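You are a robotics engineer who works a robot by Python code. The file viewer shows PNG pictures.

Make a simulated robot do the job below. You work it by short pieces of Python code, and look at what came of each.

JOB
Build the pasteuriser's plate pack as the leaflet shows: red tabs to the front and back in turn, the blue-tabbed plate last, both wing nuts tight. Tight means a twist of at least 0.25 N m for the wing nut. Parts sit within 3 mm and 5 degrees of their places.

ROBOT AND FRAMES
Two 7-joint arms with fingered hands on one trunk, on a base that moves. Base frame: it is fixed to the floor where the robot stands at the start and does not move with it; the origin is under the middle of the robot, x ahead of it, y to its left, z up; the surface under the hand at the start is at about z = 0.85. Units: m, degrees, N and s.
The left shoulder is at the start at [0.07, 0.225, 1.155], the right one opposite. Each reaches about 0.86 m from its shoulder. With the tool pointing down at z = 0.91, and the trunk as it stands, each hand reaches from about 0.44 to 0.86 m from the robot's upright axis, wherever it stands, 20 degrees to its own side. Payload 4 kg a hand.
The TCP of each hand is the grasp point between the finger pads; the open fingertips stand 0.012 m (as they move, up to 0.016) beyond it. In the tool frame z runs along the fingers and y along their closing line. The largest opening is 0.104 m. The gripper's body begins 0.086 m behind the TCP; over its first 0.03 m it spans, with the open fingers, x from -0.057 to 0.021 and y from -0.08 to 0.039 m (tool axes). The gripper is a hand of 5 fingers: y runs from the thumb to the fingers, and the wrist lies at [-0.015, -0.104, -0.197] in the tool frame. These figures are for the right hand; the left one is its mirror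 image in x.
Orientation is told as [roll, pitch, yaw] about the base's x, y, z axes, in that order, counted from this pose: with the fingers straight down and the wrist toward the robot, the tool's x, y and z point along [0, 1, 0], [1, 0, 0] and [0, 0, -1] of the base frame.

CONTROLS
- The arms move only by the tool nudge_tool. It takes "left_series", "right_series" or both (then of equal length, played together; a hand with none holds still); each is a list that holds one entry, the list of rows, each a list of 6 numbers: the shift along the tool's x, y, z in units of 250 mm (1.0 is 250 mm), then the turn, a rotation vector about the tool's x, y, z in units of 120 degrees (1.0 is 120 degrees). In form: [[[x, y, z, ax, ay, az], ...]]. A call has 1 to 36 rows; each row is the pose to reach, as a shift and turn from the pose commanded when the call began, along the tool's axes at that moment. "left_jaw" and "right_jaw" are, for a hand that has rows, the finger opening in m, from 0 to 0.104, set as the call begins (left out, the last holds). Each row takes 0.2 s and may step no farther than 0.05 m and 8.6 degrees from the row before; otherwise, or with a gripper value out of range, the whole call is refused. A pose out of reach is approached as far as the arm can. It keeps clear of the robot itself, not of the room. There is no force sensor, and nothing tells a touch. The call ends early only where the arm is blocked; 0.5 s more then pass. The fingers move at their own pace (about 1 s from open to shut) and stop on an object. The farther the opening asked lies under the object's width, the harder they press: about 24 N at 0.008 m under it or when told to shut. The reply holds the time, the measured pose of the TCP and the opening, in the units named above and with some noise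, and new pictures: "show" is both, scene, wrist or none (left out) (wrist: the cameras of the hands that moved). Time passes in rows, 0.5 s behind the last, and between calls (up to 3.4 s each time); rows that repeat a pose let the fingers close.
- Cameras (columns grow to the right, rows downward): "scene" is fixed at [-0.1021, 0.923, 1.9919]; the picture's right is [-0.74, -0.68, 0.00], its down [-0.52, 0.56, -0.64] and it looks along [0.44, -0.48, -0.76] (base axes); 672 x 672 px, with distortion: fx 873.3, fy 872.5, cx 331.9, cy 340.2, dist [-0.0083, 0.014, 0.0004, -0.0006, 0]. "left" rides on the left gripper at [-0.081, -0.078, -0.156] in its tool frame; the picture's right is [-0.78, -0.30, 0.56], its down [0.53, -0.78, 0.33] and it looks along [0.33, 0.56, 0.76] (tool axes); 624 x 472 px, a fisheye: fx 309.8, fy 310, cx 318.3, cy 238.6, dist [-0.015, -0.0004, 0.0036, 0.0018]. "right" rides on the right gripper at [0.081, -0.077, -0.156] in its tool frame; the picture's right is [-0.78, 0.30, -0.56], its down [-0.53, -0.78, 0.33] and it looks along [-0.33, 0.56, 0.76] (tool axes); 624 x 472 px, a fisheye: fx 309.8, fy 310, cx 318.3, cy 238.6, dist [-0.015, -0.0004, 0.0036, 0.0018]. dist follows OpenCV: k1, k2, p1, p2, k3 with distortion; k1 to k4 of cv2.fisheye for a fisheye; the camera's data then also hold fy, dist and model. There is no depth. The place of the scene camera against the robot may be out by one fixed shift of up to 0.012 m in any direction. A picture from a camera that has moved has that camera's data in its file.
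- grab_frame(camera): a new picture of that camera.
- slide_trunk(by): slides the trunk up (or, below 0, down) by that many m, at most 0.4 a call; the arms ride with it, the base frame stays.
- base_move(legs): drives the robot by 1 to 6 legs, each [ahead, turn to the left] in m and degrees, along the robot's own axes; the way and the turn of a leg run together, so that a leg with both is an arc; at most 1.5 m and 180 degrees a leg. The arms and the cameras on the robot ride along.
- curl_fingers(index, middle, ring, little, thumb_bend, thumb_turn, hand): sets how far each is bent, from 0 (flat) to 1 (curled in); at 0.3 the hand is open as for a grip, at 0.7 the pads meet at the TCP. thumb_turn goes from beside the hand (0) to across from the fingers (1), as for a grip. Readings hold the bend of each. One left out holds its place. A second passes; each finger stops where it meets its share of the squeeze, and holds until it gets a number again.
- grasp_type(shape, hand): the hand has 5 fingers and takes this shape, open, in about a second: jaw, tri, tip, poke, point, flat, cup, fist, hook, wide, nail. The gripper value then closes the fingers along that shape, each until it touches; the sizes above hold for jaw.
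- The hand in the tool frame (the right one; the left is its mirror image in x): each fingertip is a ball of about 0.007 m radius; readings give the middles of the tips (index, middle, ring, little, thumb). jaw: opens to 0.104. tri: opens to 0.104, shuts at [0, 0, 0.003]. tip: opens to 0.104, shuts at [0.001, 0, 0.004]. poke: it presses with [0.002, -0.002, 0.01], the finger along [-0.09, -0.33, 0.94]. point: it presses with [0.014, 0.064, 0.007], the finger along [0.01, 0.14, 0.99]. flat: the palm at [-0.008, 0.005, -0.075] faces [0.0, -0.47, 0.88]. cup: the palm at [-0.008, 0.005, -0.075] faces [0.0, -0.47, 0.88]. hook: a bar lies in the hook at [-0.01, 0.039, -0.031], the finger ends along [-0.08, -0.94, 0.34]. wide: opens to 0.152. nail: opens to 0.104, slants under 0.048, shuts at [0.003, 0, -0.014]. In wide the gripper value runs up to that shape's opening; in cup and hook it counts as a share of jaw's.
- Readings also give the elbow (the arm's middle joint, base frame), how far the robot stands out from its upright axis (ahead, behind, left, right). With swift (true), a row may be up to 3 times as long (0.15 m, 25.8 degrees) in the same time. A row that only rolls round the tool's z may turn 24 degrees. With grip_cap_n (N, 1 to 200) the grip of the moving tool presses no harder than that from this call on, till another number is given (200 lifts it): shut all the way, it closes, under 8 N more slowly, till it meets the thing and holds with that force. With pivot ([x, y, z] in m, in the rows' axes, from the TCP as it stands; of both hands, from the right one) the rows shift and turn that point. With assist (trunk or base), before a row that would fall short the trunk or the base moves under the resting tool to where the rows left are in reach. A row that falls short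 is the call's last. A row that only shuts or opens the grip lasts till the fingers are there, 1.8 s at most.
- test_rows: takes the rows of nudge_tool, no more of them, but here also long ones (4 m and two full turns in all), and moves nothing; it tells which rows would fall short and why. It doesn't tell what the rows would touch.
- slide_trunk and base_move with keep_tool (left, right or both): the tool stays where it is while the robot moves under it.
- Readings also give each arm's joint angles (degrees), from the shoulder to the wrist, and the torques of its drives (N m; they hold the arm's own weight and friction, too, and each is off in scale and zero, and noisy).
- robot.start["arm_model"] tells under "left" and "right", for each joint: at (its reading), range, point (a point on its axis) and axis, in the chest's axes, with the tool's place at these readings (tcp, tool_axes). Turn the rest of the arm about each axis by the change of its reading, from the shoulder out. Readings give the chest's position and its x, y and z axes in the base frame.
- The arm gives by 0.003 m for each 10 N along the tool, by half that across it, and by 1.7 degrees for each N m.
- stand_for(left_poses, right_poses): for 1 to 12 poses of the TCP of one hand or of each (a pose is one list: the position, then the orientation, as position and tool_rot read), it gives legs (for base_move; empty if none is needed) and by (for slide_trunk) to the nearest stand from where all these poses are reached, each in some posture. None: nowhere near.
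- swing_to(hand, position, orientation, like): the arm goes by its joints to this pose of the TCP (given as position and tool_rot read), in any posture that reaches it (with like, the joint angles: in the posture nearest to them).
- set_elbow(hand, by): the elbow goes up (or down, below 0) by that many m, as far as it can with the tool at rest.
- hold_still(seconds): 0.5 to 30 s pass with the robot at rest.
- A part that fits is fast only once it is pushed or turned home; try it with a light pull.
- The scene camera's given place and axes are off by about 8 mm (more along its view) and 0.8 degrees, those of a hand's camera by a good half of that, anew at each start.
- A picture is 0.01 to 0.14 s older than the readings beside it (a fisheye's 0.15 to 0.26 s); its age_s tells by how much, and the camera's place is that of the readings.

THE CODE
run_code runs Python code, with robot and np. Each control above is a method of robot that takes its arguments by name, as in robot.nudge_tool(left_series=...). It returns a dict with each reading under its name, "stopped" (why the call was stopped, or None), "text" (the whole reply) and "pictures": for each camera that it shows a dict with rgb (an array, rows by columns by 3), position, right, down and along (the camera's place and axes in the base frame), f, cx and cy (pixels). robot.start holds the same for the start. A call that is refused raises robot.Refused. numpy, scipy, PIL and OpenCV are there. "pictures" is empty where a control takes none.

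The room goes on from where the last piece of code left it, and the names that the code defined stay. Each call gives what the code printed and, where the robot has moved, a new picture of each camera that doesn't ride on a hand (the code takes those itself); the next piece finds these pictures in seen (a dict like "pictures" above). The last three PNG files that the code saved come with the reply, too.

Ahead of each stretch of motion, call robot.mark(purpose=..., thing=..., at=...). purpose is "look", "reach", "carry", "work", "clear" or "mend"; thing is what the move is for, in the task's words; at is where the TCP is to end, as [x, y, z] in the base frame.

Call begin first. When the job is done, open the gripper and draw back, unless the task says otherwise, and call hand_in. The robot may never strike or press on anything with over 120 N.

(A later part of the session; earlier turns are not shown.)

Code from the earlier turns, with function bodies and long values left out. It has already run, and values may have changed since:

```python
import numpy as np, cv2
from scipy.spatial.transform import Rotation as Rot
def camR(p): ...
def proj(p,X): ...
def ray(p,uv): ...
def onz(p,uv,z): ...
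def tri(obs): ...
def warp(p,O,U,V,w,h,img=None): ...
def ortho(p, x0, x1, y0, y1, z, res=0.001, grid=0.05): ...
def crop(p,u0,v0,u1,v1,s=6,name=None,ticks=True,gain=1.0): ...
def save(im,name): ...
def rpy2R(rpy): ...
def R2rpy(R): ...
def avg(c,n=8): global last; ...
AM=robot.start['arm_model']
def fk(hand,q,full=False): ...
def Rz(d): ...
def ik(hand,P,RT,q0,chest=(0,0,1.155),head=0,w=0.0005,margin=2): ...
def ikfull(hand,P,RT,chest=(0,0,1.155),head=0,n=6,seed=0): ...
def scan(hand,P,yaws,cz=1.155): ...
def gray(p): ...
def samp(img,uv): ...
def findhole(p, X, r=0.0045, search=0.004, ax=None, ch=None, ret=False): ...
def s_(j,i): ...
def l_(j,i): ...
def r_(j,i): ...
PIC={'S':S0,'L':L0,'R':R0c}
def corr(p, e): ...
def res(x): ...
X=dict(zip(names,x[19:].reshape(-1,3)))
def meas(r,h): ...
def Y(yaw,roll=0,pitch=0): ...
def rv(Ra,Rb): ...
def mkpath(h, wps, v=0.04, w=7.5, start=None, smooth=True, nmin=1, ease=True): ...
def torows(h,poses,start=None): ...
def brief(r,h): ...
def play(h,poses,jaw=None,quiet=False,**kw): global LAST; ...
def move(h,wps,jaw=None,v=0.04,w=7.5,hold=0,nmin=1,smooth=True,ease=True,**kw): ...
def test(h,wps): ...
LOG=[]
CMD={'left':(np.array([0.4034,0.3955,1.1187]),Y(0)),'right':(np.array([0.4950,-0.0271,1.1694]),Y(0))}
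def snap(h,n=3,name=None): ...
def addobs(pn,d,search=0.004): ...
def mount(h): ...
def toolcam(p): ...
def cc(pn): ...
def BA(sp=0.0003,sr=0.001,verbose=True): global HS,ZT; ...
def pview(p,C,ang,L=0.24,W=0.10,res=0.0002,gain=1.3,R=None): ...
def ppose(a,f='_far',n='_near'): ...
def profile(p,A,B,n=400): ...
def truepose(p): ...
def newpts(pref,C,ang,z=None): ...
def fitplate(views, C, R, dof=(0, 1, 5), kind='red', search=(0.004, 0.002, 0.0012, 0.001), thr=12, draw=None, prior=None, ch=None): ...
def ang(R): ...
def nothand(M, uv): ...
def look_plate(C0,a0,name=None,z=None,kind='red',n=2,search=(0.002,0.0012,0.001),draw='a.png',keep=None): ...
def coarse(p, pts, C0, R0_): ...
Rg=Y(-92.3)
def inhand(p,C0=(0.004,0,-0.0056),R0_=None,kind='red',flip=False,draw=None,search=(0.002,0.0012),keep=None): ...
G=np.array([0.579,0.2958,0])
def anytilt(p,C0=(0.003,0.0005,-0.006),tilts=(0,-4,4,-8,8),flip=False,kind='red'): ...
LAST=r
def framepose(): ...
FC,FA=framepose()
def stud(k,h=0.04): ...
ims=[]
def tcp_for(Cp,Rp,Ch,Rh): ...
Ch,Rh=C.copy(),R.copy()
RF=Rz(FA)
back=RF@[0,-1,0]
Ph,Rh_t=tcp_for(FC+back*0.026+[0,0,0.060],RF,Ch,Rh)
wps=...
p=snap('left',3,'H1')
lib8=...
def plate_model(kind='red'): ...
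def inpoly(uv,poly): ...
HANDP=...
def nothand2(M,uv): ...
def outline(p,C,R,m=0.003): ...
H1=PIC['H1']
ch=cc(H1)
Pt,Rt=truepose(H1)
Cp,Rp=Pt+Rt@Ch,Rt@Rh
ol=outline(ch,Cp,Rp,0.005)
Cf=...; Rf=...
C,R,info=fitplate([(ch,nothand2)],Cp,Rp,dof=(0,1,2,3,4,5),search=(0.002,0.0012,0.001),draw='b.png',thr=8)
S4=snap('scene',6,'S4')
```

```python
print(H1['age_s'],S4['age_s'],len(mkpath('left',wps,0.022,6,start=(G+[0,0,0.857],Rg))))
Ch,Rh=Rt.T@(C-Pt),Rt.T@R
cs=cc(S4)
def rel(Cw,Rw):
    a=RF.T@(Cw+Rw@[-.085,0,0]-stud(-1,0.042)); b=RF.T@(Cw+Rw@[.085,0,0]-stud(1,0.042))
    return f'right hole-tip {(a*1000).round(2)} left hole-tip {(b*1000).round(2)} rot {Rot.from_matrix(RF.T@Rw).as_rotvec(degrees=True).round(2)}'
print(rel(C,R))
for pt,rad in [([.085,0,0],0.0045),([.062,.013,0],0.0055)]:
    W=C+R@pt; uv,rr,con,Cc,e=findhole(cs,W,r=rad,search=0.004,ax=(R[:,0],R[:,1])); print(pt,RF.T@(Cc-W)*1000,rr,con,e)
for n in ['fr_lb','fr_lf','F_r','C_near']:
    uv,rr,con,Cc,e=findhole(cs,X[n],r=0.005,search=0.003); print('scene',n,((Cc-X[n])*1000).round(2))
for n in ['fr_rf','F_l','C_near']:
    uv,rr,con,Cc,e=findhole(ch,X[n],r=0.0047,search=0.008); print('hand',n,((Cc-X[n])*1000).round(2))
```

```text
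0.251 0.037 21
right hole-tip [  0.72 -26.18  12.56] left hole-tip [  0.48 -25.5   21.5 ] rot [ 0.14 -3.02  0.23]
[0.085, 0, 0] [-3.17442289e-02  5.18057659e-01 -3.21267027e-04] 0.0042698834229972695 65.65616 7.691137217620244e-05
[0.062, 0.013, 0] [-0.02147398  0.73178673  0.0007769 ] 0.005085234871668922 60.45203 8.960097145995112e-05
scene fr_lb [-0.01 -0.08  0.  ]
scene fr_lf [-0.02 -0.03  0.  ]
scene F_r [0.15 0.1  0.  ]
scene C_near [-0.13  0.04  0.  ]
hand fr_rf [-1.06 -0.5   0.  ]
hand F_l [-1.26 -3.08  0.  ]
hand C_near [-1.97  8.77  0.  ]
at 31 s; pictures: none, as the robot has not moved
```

```python
def measure(Ch,Rh,kind='red',name=None,flip=False,tilts=(0,-1.5,1.5),n=3):
    p=snap('left',n,name); ch=cc(p); Pt,Rt=truepose(p); tc=toolcam(p); best=None
    for t in tilts:
        R0_=Rot.from_euler('y',t,degrees=True).as_matrix()@Rh
        C,R,info=fitplate([(tc,nothand2)],Ch,R0_,dof=range(6),search=(0.0015,0.001,0.001),thr=8,kind=kind)
        sc=info['n']/(1+(info['med']/0.15)**2)
        if best is None or sc>best[0]: best=(sc,C,R)
    C,R,info=fitplate([(tc,nothand2)],best[1],best[2],dof=range(6),search=(0.001,),thr=8,kind=kind,draw='a.png')
    print('in hand',(C*1000).round(2),'change',((C-Ch)*1000).round(2),Rot.from_matrix(R@Rh.T).as_rotvec(degrees=True).round(2),info)
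    Cw,Rw=Pt+Rt@C,Rt@R; Rq=Rw@Rz(180) if flip else Rw
    print('by reading:',rel(Cw,Rq))
    ol=outline(ch,Cw,Rw,0.004)
    Cf,Rf,info=fitplate([(ch,lambda M,uv: nothand2(M,uv)&~inpoly(uv,ol))],FC,RF,kind='frame',search=(0.003,0.002,0.0012,0.001))
    print('frame seen off by',(RF.T@(Cf-FC)*1000).round(2),round(ang(Rf)-FA,2),info)
    D=RF@Rf.T; C2=FC+D@(Cw-Cf); R2=D@Rw
    print('by frame  :',rel(C2,R2@Rz(180) if flip else R2))
    s=snap('scene',4); cs=cc(s)
    for sg in (1,-1):
        W=C2+(R2@Rz(180) if flip else R2)@[sg*.085,0,0]
    return C,R,C2,R2,p,s
Pn,Rn=tcp_for(FC+[0,0,0.0475],RF,Ch,Rh); print(Pn,R2rpy(Rn))
robot.mark(purpose='carry',thing='first red-tabbed plate',at=[float(a) for a in Pn])
r=move('left',[(Pn+back*0.006+[0,0,0.006],Rn),(Pn,Rn)],v=0.009,w=1.5,hold=2)
Ch,Rh,Cw,Rw,p,s=measure(Ch,Rh,name='H2')
def showst(p,s,Cw,Rw,name='b.png'):
    ims=[]
    for q,k,hw,sc in [(cc(p),-1,36,8),(cc(s),1,18,16)]:
        uv=proj(q,stud(k,0.042))[0].astype(int); box=(uv[0]-hw,uv[1]-hw,uv[0]+hw,uv[1]+hw); im=crop(q,*box,s=sc,gain=1.4)
        t=np.linspace(0,2*np.pi,24,endpoint=False); ci=np.c_[np.cos(t),np.sin(t),0*t]
        Ws=[Cw+Rw@[.085,0,0],Cw+Rw@[-.085,0,0]]; W=min(Ws,key=lambda w:np.linalg.norm(w-stud(k)))
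        for pts,col in [(stud(k,0.042)+ci*0.003,(255,0,0)),(W+ci@Rw.T*0.0045,(0,255,0))]:
            for a in proj(q,pts): cv2.circle(im,(int((a[0]-box[0]+.5)*sc),int((a[1]-box[1]+.5)*sc)),1,col,-1)
        ims.append(im)
    save(np.hstack(ims),name)
showst(p,s,Cw,Rw)
```

```text
[0.38777669 0.39787909 0.95287959] [-6.63496775  0.99420914 -3.30011805]
left t 32.3 pos [0.3878 0.3973 0.9532] rot [-6.7, 0.8, -3.5] err mm [ 0.  -0.6  0.3] deg [-0.08 -0.19 -0.2 ] gap 0.0501 stopped None
   q [-15.3, 54.6, 38.3, 130.0, 69.1, -88.4, 15.5] tq [1.6, 15.34, 7.94, 3.64, 0.12, 0.83, -0.15] elbow [0.0366, 0.5028, 0.9769]
   bend [0.59, 1.0, 1.0, 1.0, 0.38, 1.0] tips [[-0.0011, 0.0302, -0.0126], [0.0092, -0.0014, -0.0587], [0.0266, -0.0036, -0.065], [0.0367, -0.006, -0.07], [0.0005, -0.0311, -0.0133]]
in hand [ 4.09 -0.14 -5.13] change [0.04 0.2  0.37] [-0.05  0.29 -0.09] {'n': 88, 'med': 0.11, 'sd': array([0.03, 0.11, 0.19, 3.67, 1.6 , 0.67]), 'bias': array([-0.03, -0.1 , -0.05])}
by reading: right hole-tip [0.1  0.43 5.59] left hole-tip [0.1  0.23 6.39] rot [-0.23 -0.27 -0.07]
frame seen off by [-1.06  0.71  0.  ] -0.48 {'n': 55, 'med': 0.22, 'sd': array([0.17, 0.14, 1.27]), 'bias': array([0.11, 0.  , 0.  ])}
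by frame  : right hole-tip [ 1.16 -0.99  5.59] left hole-tip [1.16 0.24 6.39] rot [-0.23 -0.27  0.41]
at 32 s; pictures: scene, a.png, b.png
```

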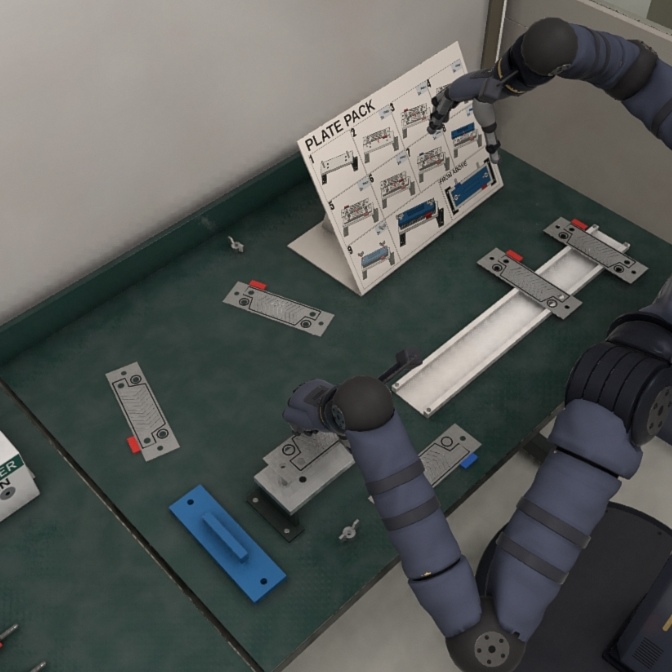

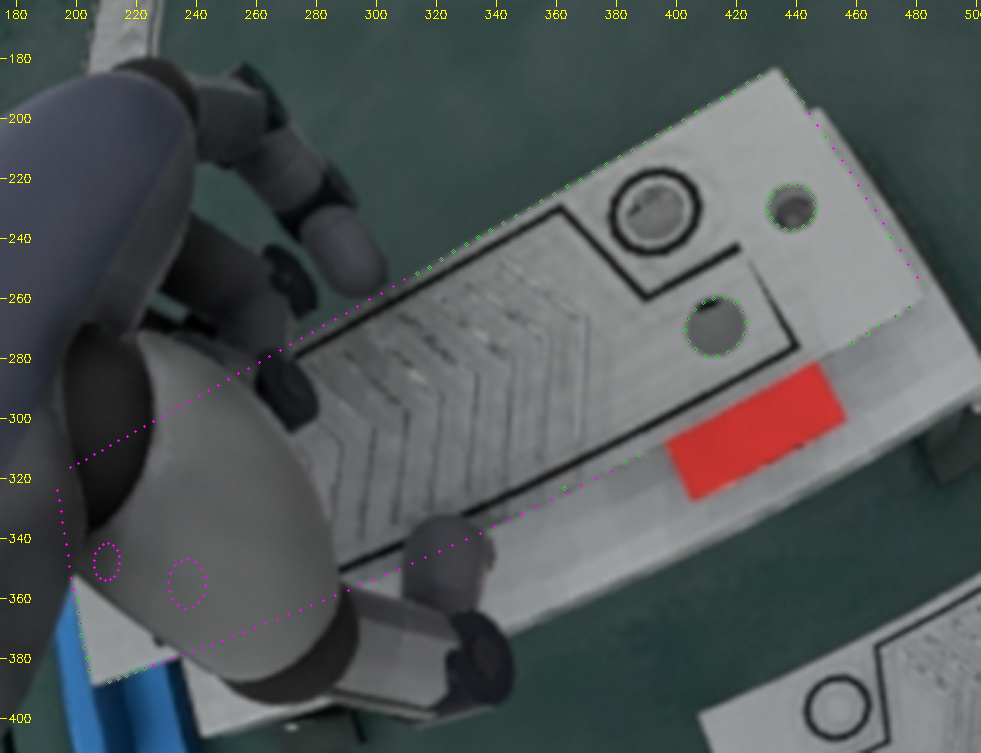

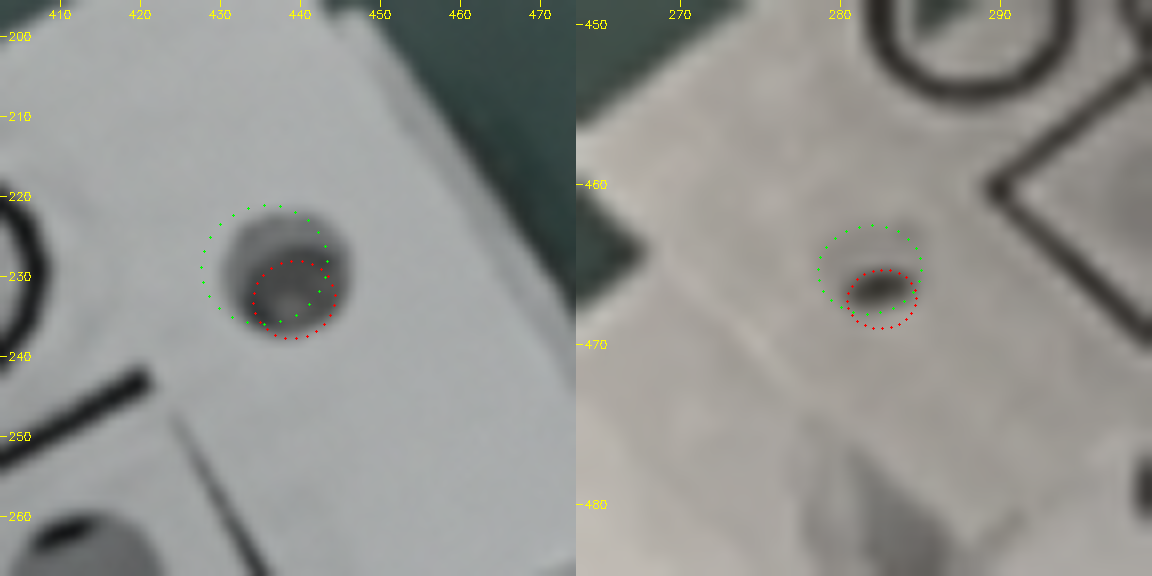

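```python
Pn,Rn=CMD['left']; Pn=Pn+RF@[-0.0001,-0.0003,0]
r=play('left',[(Pn+[0,0,-dz],Rn) for dz in (0.002,0.0045,0.007,0.010,0.013,0.013)])
Ch,Rh,Cw,Rw,p,s=measure(Ch,Rh,name='H3'); Pt,Rt=truepose(p)
showst(p,s,Pt+Rt@Ch,Rt@Rh)
```

```text
left t 33.5 pos [0.3865 0.3975 0.9394] rot [-6.7, 0.8, -3.5] err mm [-1.6 -0.3 -0.5] deg [-0.08 -0.19 -0.2 ] gap 0.0501 stopped None
   q [-16.5, 53.0, 37.5, 129.9, 67.5, -87.1, 14.3] tq [1.62, 14.57, 7.84, 4.53, 0.04, 0.78, -0.13] elbow [0.0306, 0.4943, 0.9702]
   bend [0.59, 1.0, 1.0, 1.0, 0.38, 1.0] tips [[-0.0011, 0.0302, -0.0126], [0.0092, -0.0014, -0.0587], [0.0266, -0.0036, -0.065], [0.0367, -0.006, -0.07], [0.0005, -0.0311, -0.0133]]
in hand [ 4.11 -0.31 -5.67] change [ 0.02 -0.17 -0.54] [-0.45  0.16  0.01] {'n': 98, 'med': 0.11, 'sd': array([0.03, 0.1 , 0.19, 2.78, 1.56, 0.64]), 'bias': array([-0.21, -0.25,  0.09])}
by reading: right hole-tip [ 0.38  0.53 -7.81] left hole-tip [ 0.38  0.37 -6.64] rot [-0.71 -0.39 -0.06]
frame seen off by [-1.19  4.08  0.  ] -0.04 {'n': 74, 'med': 0.07, 'sd': array([0.03, 0.03, 0.25]), 'bias': array([-1.56,  0.  ,  0.  ])}
by frame  : right hole-tip [ 1.58 -3.61 -7.81] left hole-tip [ 1.57 -3.65 -6.64] rot [-0.71 -0.39 -0.02]
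at 34 s; pictures: scene, a.png, b.png
```

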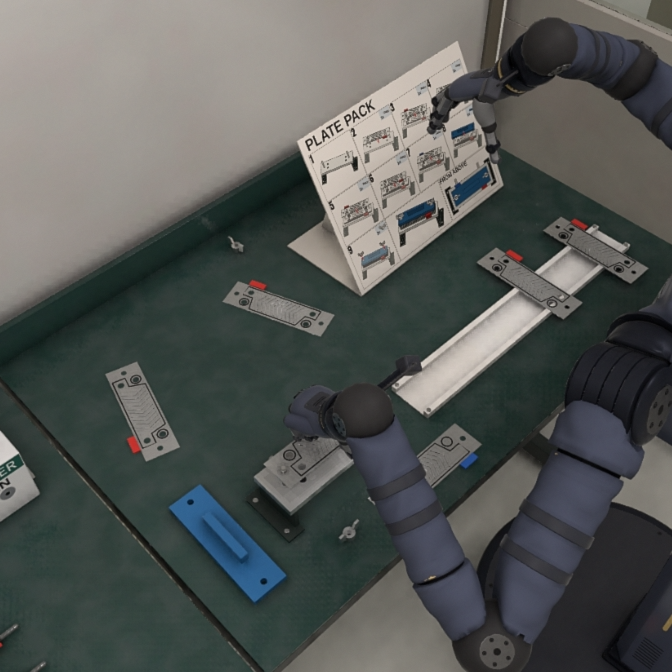

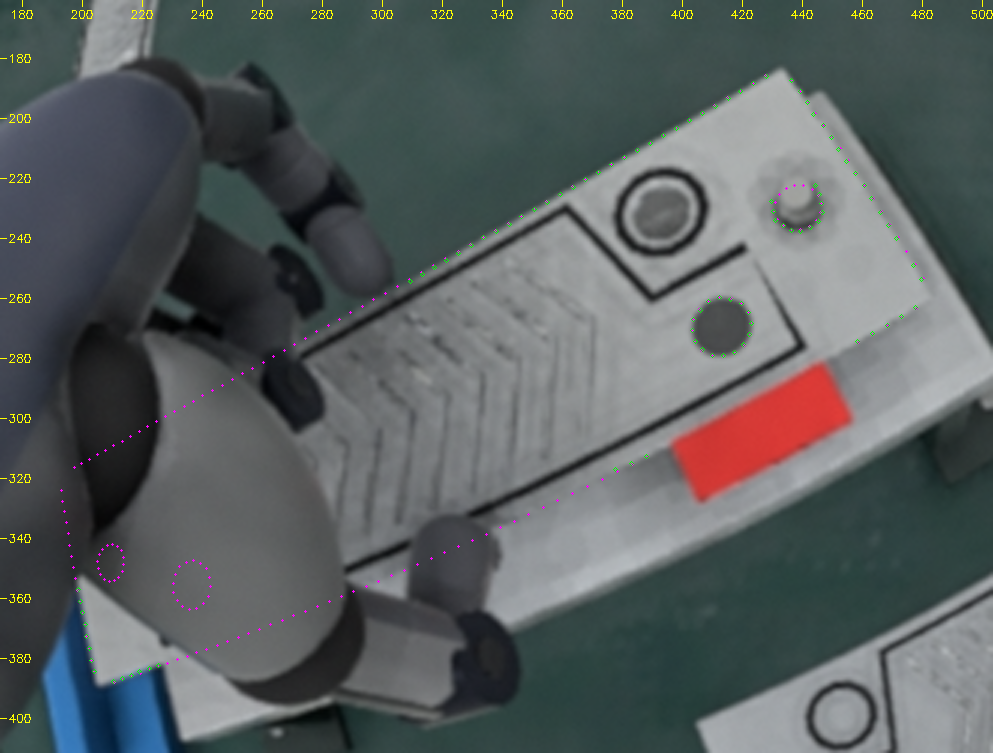

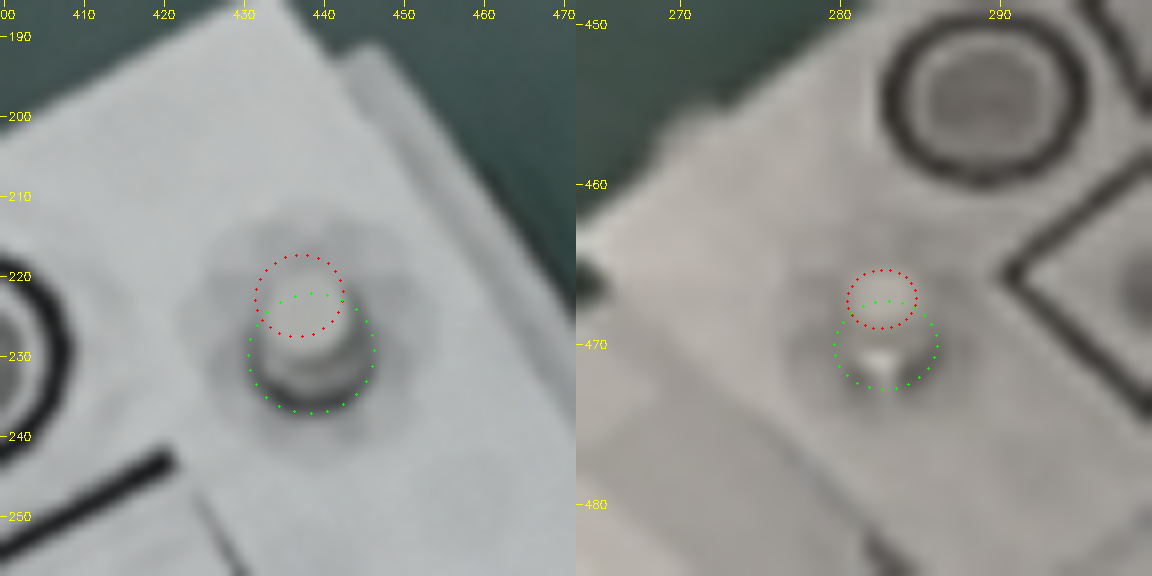

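```python
lib9 = r'''
def _u(a): a=np.array(a,float); return a/np.linalg.norm(a)
def _rot(a,t):
    K=np.array([[0,-a[2],a[1]],[a[2],0,-a[0]],[-a[1],a[0],0]]); t=np.asarray(t)[...,None,None]
    return np.eye(3)+np.sin(t)*K+(1-np.cos(t))*(K@K)
def _sp1(a,p,q):
    pp=p-(p@a)[...,None]*a; qq=q-(q@a)[...,None]*a
    return np.arctan2(np.cross(pp,qq)@a,(pp*qq).sum(-1))
def _dec3(a1,a2,a3,R,sg):
    q=R@a3; p=np.broadcast_to(a3,q.shape); d=a1@a2
    al=(d*(p@a2)-q@a1)/(d*d-1); be=(d*(q@a1)-p@a2)/(d*d-1); cr=np.cross(a1,a2)
    g2=(1-al**2-be**2-2*al*be*d)/(cr@cr); z=al[:,None]*a1+be[:,None]*a2+sg*np.sqrt(np.maximum(g2,0))[:,None]*cr
    t2=_sp1(a2,p,z); t1=_sp1(a1,z,q)
    M=np.swapaxes(_rot(a1,t1)@_rot(a2,t2),-1,-2)@R; v=_u(np.cross(a3,[0.3,0.5,0.8]))
    return np.c_[t1,t2,_sp1(a3,np.broadcast_to(v,q.shape),M@v)]
def aik(h,P,RT,stand=(0,0,0,1.155),n=72):
    m=AM[h]; A=[_u(a) for a in m['axis']]; S=np.array(m['point'][1]); E=np.array(m['point'][3]); W=np.array(m['point'][5]); at=np.array(m['at']); rg=np.array(m['range'])
    T=np.array(m['tool_axes'],float).T; Pc=Rz(-stand[2])@(np.array(P)-[stand[0],stand[1],stand[3]]); Rc=Rz(-stand[2])@RT; Rtot=Rc@T.T
    Wt=Pc+Rtot@(W-np.array(m['tcp'])); d=np.linalg.norm(Wt-S)
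    q4=np.linspace(12,rg[3,1],300); Ws=E+_rot(A[3],np.radians(q4-at[3]))@(W-E); ds=np.linalg.norm(Ws-S,axis=1)
    if d>ds.max() or d<ds.min(): return None
    q4=np.interp(-d,-ds,q4); R4=_rot(A[3],np.radians(q4-at[3])); w0=_u(E+R4@(W-E)-S); w1=_u(Wt-S)
    ax=np.cross(w0,w1); Rb=_rot(_u(ax),np.arctan2(np.linalg.norm(ax),w0@w1)); Rs=_rot(w1,np.linspace(-np.pi,np.pi,n,endpoint=False))@Rb
    out=[]
    for s1 in(1,-1):
        t=_dec3(A[0],A[1],A[2],Rs,s1); Rw=np.swapaxes(Rs@R4,-1,-2)@Rtot
        for s2 in(1,-1):
            u=_dec3(A[4],A[5],A[6],Rw,s2); q=np.c_[np.degrees(t),np.full(n,q4-at[3]),np.degrees(u)]+at
            mid=rg.mean(1); q=(q-mid+180)%360-180+mid
            el=(S+Rs@(E-S))@Rz(stand[2]).T+[stand[0],stand[1],stand[3]]
            out.append(np.c_[q,np.minimum(q-rg[:,0],rg[:,1]-q).min(1),el])
    o=np.vstack(out); o=o[(o[:,7]>0)&(o[:,10]>0.95)]
    return o if len(o) else None
def best(h,P,RT,stand,neg6=True):
    o=aik(h,P,RT,stand)
    if o is None: return None
    if neg6: o=o[o[:,5]<0]
    return o[np.argmax(o[:,7])] if len(o) else None
'''
open('lib9.py','w').write(lib9); exec(lib9)
print(best('left',*CMD['left'],(0,0,0,1.155)).round(1))
T={'frame':((0.388,0.4025,0.915),-3.8),'frameH':((0.388,0.4025,0.99),-3.8),'fr180':((0.388,0.4025,0.93),176.2),'A71':((0.69,0.522,0.845),70.8),'C107':((0.682,0.216,0.845),106.9),'C-73':((0.682,0.216,0.845),-73.1),'D-94':((0.384,-0.124,0.86),-93.8),'D86':((0.384,-0.124,0.86),86.2),'E-94':((0.341,-0.278,0.86),-93.8),'E86':((0.341,-0.278,0.86),86.2),
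 'F-4':((0.2765,0.303,0.845),-3.8),'F176':((0.2765,0.303,0.845),176.2),'P87':((0.413,0.591,0.87),85),'P-95':((0.413,0.591,0.87),-95)}
def table(h,stands,T):
    print(h,' '*18,' '.join(f'{k:>8}' for k in T))
    for st in stands:
        row=[]
        for k,(P_,y) in T.items():
            b=best(h,P_,Y(y),st); row.append('       .' if b is None else f'{b[7]:4.0f}/{b[3]:3.0f}')
        print(f'{str(st):24}',' '.join(row))
table('left',[(0,0,a,z) for a in(-30,-15,0,20,35) for z in(1.155,1.25,1.35)],T)
table('right',[(0,0,a,z) for a in(0,20,35,50) for z in(1.155,1.25,1.35)],T)
print(onz(cc('S1'),[(595,493)],0.0), onz(cc('S1'),[(525,440),(440,520),(300,640)],0.85))
```

```text
[-11.9  49.6  36.3 129.7  65.5 -91.5  12.6  14.3   0.    0.5   1. ]
left                       frame   frameH    fr180      A71     C107     C-73     D-94      D86     E-94      E86      F-4     F176      P87     P-95
(0, 0, -30, 1.155)         11/133   10/134   31/113   52/ 68   17/ 73   52/ 75   15/129   14/100   33/111    5/ 62        .    6/138   35/109   18/ 47
(0, 0, -30, 1.25)          16/128   11/133   35/109   56/ 58   21/ 63   56/ 66   23/121   13/ 92   41/103    1/ 52    6/138   16/128   42/102   13/ 34
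(0, 0, -30, 1.35)          24/116   19/125   33/ 99   33/ 35   28/ 43   45/ 47   38/106    8/ 79   42/ 89        .   23/121   32/112   40/ 89        .
(0, 0, -15, 1.155)          8/136    8/136   18/108   45/ 59   19/ 53   52/ 64   27/117    5/ 85   28/ 97        .        .   10/134   34/110   21/ 53
(0, 0, -15, 1.25)          14/130    9/135   23/104   46/ 48   24/ 40   51/ 53   35/109    2/ 77   28/ 89        .    2/142   20/124   41/103   25/ 42
(0, 0, -15, 1.35)          26/118   17/127   22/ 94        .        .   23/ 25   49/ 95        .   25/ 75        .   20/124   36/108   39/ 90        .
(0, 0, 0, 1.155)           12/132   12/132   13/ 98   37/ 39        .   38/ 40   38/104        .   11/ 83        .        .   20/124   39/105   21/ 47
(0, 0, 0, 1.25)            17/127   13/131   16/ 94        .        .   15/ 17   37/ 96        .   11/ 75        .    3/141   29/115   40/ 97   23/ 34
(0, 0, 0, 1.35)            29/115   20/124   15/ 84        .        .        .   34/ 82        .    8/ 59        .   21/123   35/100   49/ 84        .
(0, 0, 20, 1.155)          24/120   24/120    9/ 78        .        .        .   14/ 85        .        .        .        .   24/108   33/ 90        .
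(0, 0, 20, 1.25)           29/115   24/120   10/ 73        .        .        .   13/ 77        .        .        .   11/133   28/ 99   39/ 83        .
(0, 0, 20, 1.35)           40/104   31/113    6/ 62        .        .        .   11/ 62        .        .        .   27/117   28/ 85   47/ 68        .
(0, 0, 35, 1.155)          37/107   36/108        .        .        .        .        .        .        .        .   10/134   24/ 93   36/ 73        .
(0, 0, 35, 1.25)           41/103   37/107        .        .        .        .        .        .        .        .   20/124   24/ 85   41/ 65        .
(0, 0, 35, 1.35)           52/ 92   43/101        .        .        .        .        .        .        .        .   35/109   19/ 69   41/ 48        .
right                       frame   frameH    fr180      A71     C107     C-73     D-94      D86     E-94      E86      F-4     F176      P87     P-95
(0, 0, 0, 1.155)                .        .        .        .        .        .    2/114   20/124        .   20/124        .        .        .        .
(0, 0, 0, 1.25)                 .        .        .        .        .        .    3/106   28/116    1/125   28/116        .        .        .        .
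(0, 0, 0, 1.35)                 .        .        .        .        .        .    6/ 93   42/102   14/111   42/102        .        .        .        .
(0, 0, 20, 1.155)               .        .        .        .        .        .   13/131    7/137        .   13/131    0/ 86   11/ 64        .        .
(0, 0, 20, 1.25)                .        .        .        .        .        .   15/122   16/128    4/137   22/122    3/ 77    8/ 53        .        .
(0, 0, 20, 1.35)                .        .        .        .        .        .   13/108   31/113   15/121   30/108    1/ 60        .        .        .
(0, 0, 35, 1.155)          11/ 69   12/ 70    8/ 24        .   40/ 42        .    2/142    1/143        .   14/130   11/ 97   32/ 82        .        .
(0, 0, 35, 1.25)           11/ 64   12/ 69        .        .   19/ 21        .   12/132   11/133    1/143   22/122   12/ 89   29/ 73        .        .
(0, 0, 35, 1.35)            7/ 50   10/ 61        .        .        .        .   19/117   27/117   15/126   24/107   14/ 74   24/ 56        .        .
(0, 0, 50, 1.155)          25/ 87   25/ 87   32/ 60        .   52/ 64   18/ 52        .    1/143        .   20/124   10/109   46/ 98   21/ 39        .
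(0, 0, 50, 1.25)           26/ 82   26/ 86   37/ 55        .   52/ 54   25/ 38    5/139   11/133    0/144   27/116   12/100   50/ 90   12/ 19        .
(0, 0, 50, 1.35)           26/ 71   26/ 80   32/ 40        .   25/ 27        .   21/123   27/117   18/126   20/102   17/ 86   45/ 75        .        .
[[ 1.94779371e-01 -3.93869083e-01 -2.22044605e-16]] [[0.19636791 0.15472454 0.85      ]
 [0.20825859 0.35480727 0.85      ]
 [0.23566494 0.62165386 0.85      ]]
at 34 s; pictures: none, as the robot has not moved
```

```python
Pn,Rn=CMD['left']; Pn=Pn+RF@[-0.0002,-0.0003,0]
robot.mark(purpose='carry',thing='first red-tabbed plate',at=[float(a) for a in Pn+[0,0,-0.0305]])
r=play('left',[(Pn+[0,0,-dz],Rn) for dz in (0.006,0.014,0.022,0.028,0.0305)])
Pn=CMD['left'][0]
robot.mark(purpose='clear',thing='first red-tabbed plate',at=[0.385,0.385,0.975])
r=move('left',[(Pn+[0,0,0.025],Rn),((0.385,0.385,0.975),Y(-10))],v=0.018,jaw=0.060,grip_cap_n=200)
p=snap('left',2); crop(p,200,120,600,460,s=3,name='b.png',gain=1.2)
```

```text
left t 34.8 pos [0.3882 0.3974 0.9077] rot [-6.6, 0.7, -3.5] err mm [-0.2 -0.1 -1.7] deg [ 0.02 -0.3  -0.2 ] gap 0.0501 stopped None
   q [-18.8, 49.8, 35.1, 129.1, 63.7, -83.5, 11.7] tq [1.4, 13.82, 7.86, 4.75, 0.09, 0.79, -0.13] elbow [0.0192, 0.4845, 0.9552]
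   bend [0.59, 1.0, 1.0, 1.0, 0.38, 1.0] tips [[-0.0011, 0.0302, -0.0126], [0.0092, -0.0014, -0.0587], [0.0266, -0.0036, -0.065], [0.0367, -0.006, -0.07], [0.0005, -0.0311, -0.0133]]
left t 36.6 pos [0.3841 0.3845 0.9752] rot [0.2, -0.1, -9.8] err mm [-0.9 -0.5  0.2] deg [ 0.18 -0.13  0.2 ] gap 0.0599 stopped None
   q [-13.6, 58.8, 37.7, 133.9, 70.1, -89.7, 13.6] tq [2.28, 15.45, 7.68, 2.59, 0.07, 0.57, -0.08] elbow [0.0464, 0.5129, 0.9961]
   bend [0.51, 0.93, 0.95, 0.96, 0.38, 1.0] tips [[0.0004, 0.037, -0.0052], [0.0087, -0.0039, -0.0469], [0.0247, -0.0076, -0.0545], [0.0363, -0.0078, -0.0626], [-0.0001, -0.0388, -0.006]]
at 37 s; pictures: scene, b.png
```

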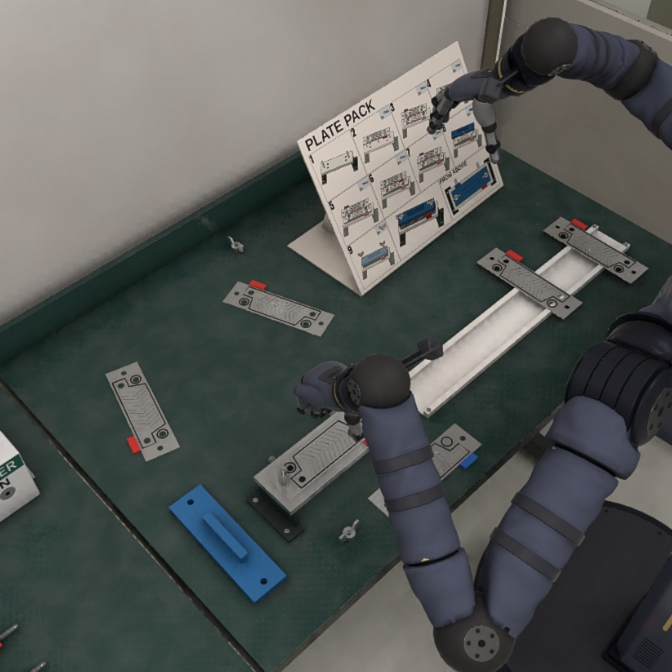

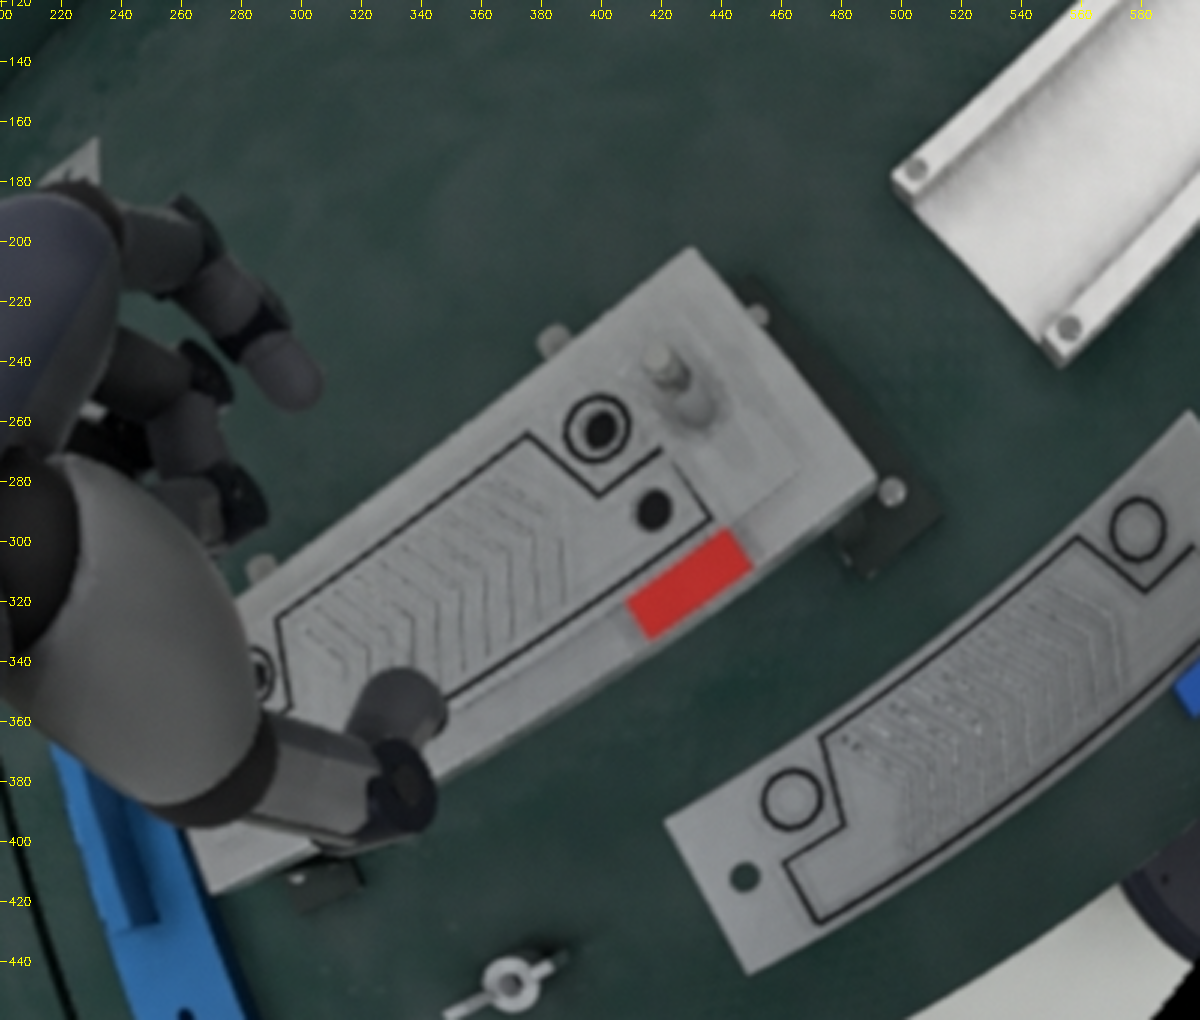

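```python
cs=cc('S1')
def onx(p,uv,x):
    d=ray(p,uv); o=p['position']; return o+d*((x-o[0])/d[:,0])[:,None]
print('back lip foot',onz(cs,[(100,312),(250,222)],0.85).round(3))
for xw in (0.92,0.98,1.1): print('post',xw,onx(cs,[(494,5),(487,60),(503,22)],xw).round(2).tolist())
print('leaflet',tri([(cs,(297,140.3)),(cc('R'),(270,64))]),tri([(cs,(361,295)),(cc('R'),(156,235.5))]))
zt_=tri([(cs,(297,140.3)),(cc('R'),(270,64))])[0][2]; print(onz(cs,[(457,40.5)],zt_),onz(cs,[(503,185)],0.852))
save(ortho(cs,0.2,0.52,-0.37,-0.05,0.8635,res=0.0003,grid=0.02),'a.png')
s=seen['scene']; crop(s,440,0,672,300,s=4,name='b.png',gain=1.3)
```

```text
back lip foot [[0.912 0.434 0.85 ]
 [0.885 0.09  0.85 ]]
post 0.92 [[0.92, -0.75, 0.95], [0.92, -0.75, 0.8], [0.92, -0.8, 0.88]]
post 0.98 [[0.98, -0.84, 0.89], [0.98, -0.85, 0.73], [0.98, -0.9, 0.82]]
post 1.1 [[1.1, -1.04, 0.76], [1.1, -1.04, 0.59], [1.1, -1.1, 0.69]]
leaflet (array([0.73948316, 0.09142681, 1.11655682]), [array([0. , 0.2]), array([ 0.2, -0.1])]) (array([0.5905549 , 0.09582311, 0.85506155]), [array([0.1, 0.1]), array([ 0. , -0.1])])
[[ 0.72900379 -0.32708974  1.11655682]] [[ 0.58157157 -0.32825303  0.852     ]]
at 37 s; pictures: a.png, b.png
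```

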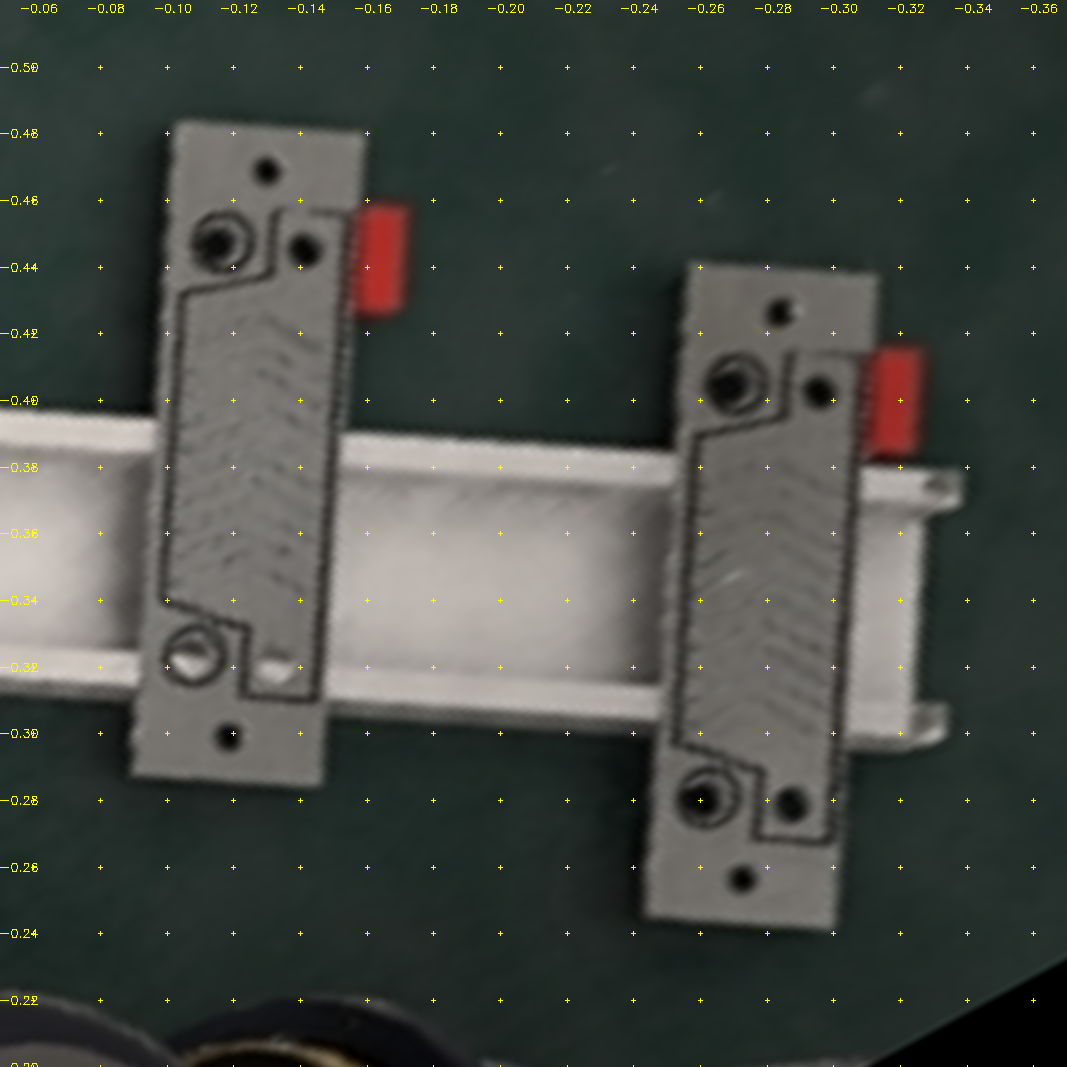

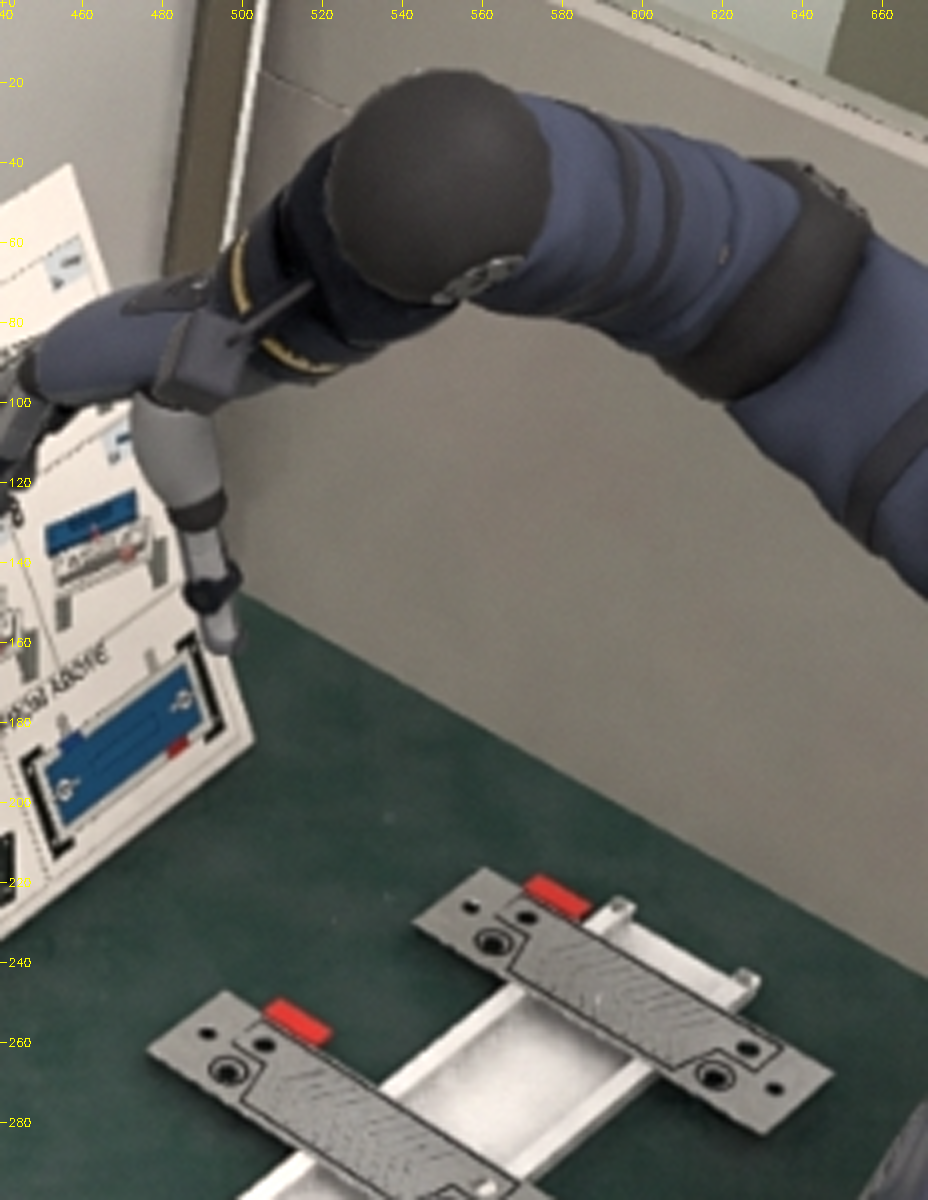

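```python
def sync(h):
    p=snap(h,1); Pt,Rt=truepose(p); P2,R2=meas(LAST,h)
    CMD[h]=((Pt+P2)/2,Rot.from_matrix(np.array([Rt,R2])).mean().as_matrix()); print('sync',h,CMD[h][0].round(4),R2rpy(CMD[h][1]).round(2),((Pt-P2)*1000).round(1))
robot.mark(purpose='reach',thing='second red-tabbed plate',at=[0.341,-0.278,0.865])
r=robot.slide_trunk(by=0.075); LAST=r; LOG.append(r); print(r['stopped'],r['chest position'])
r=robot.base_move(legs=[[0,-30]]); LAST=r; LOG.append(r); print(r['text'])
sync('left'); sync('right')
print(test('left',[((0.44,-0.05,1.0),Y(-65)),((0.345,-0.265,0.93),Y(-93.8)),((0.341,-0.278,0.865),Y(-93.8))]))
```

```text
None [0.0004, 0.001, 1.2293]
time: 40.1
left_position: [0.525, 0.1419, 1.049]
left_tool_rot: [0.1, 0.0, -39.8]
left_finger_gap: 0.0599
left_shape: nail
left_bend: [0.51, 0.93, 0.95, 0.96, 0.38, 1.0]
left_fingertips: [[0.0004, 0.037, -0.0052], [0.0087, -0.0039, -0.0469], [0.0247, -0.0076, -0.0545], [0.0363, -0.0078, -0.0626], [-0.0001, -0.0388, -0.006]]
left_joint angles: [-13.8, 59.0, 37.6, 133.9, 70.1, -89.5, 13.7]
left_joint torques: [1.62, 14.34, 7.62, 2.9, 0.03, 0.72, -0.11]
left_elbow: [0.2952, 0.423, 1.0721]
right_position: [0.4159, -0.2711, 1.2446]
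right_tool_rot: [-0.1, 0.0, -29.8]
right_finger_gap: 0.1035
right_shape: jaw
right_bend: [0.3, 0.3, 0.3, 0.3, 0.3, 0.97]
right_fingertips: [[0.0059, 0.0579, 0.0034], [-0.0109, 0.059, 0.0038], [-0.0274, 0.0585, -0.0002], [-0.043, 0.0566, -0.0188], [0.0, -0.0592, 0.0018]]
right_joint angles: [97.6, 17.7, -59.0, 104.0, 65.5, -115.1, 73.0]
right_joint torques: [13.64, 1.22, 7.89, -0.84, -0.95, 0.22, 0.01]
right_elbow: [0.1794, -0.458, 1.2807]
trunk travel left (down, up): [-0.725, 0.215]
robot x, y, heading: [0.0006, 0.0003, -30.1]
stands out: [0.571, 0.27, 0.591, 0.378]
chest position: [-0.0001, 0.0006, 1.2301]
chest axes: [[0.8668, -0.4987, 0.0001], [0.4987, 0.8668, -0.0009], [0.0004, 0.0008, 1.0]]
sync left [0.5251 0.1427 1.0489] [ 4.000e-02  1.000e-02 -3.982e+01] [ 0.2  1.6 -0.2]
sync right [ 0.416  -0.2703  1.2443] [-8.000e-02 -2.000e-02 -2.983e+01] [ 0.1  1.5 -0.5]
every row is in reach
left fingertips at the last pose, as now bent (base frame): [[0.338, -0.316, 0.871], [0.35, -0.276, 0.913], [0.366, -0.274, 0.921], [0.377, -0.274, 0.928], [0.343, -0.241, 0.872]]
at 40 s; pictures: scene
```

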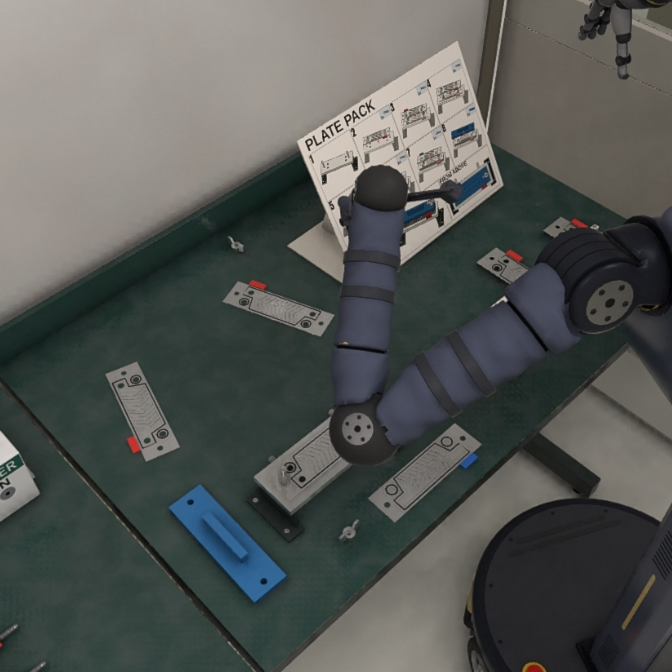

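```python
S5=snap('scene',6,'S5'); crop(S5,350,60,480,190,s=8,name='c.png')
CE,RE,info=fitplate([(cc('S1'),None)],[0.341,-0.2777,0.8639],Rz(176.2),search=(0.002,0.0012)); print(CE,ang(RE),info)
CD,RD,info=fitplate([(cc('S1'),None)],[0.3836,-0.124,0.8639],Rz(176.2),search=(0.002,0.0012)); print(CD,ang(RD),info)
robot.mark(purpose='reach',thing='second red-tabbed plate',at=[0.341,-0.278,0.866])
r=robot.grasp_type(shape='tri',hand='left'); LAST=r; LOG.append(r)
r=move('left',[((0.43,-0.06,0.99),Y(-68)),((0.348,-0.262,0.925),Y(-93)),((0.341,-0.278,0.893),Y(-93.8))],v=0.045,w=7,jaw=0.074,hold=2)
p=snap('left',3,'E1'); crop(p,180,100,580,440,s=3,name='b.png',gain=1.2)
```

```text
[ 0.34111885 -0.27791081  0.8639    ] 176.25044103899089 {'n': 179, 'med': 0.1, 'sd': array([0.05, 0.05, 0.7 ]), 'bias': array([0.5 , 0.64, 0.51])}
[ 0.38370113 -0.12396671  0.8639    ] 176.15809137469444 {'n': 170, 'med': 0.09, 'sd': array([0.04, 0.04, 0.61]), 'bias': array([0.43, 0.7 , 0.62])}
left t 44.2 pos [ 0.3416 -0.2797  0.8946] rot [-0.1, 0.1, -93.8] err mm [ 0.6 -1.7  1.6] deg [0.11 0.09 0.  ] gap 0.0746 stopped None
   q [38.1, 14.4, -56.9, 107.4, 40.8, -76.3, 3.3] tq [7.22, -2.7, 7.48, 7.84, 0.03, 0.78, -0.05] elbow [0.3857, 0.115, 0.9831]
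   bend [0.41, 0.42, 0.95, 0.96, 0.41, 0.99] tips [[-0.0094, 0.0431, 0.004], [0.008, 0.0448, 0.0037], [0.0247, -0.0076, -0.0545], [0.0376, -0.0083, -0.0618], [-0.0001, -0.0453, 0.0028]]
at 44 s; pictures: scene, c.png, b.png
```

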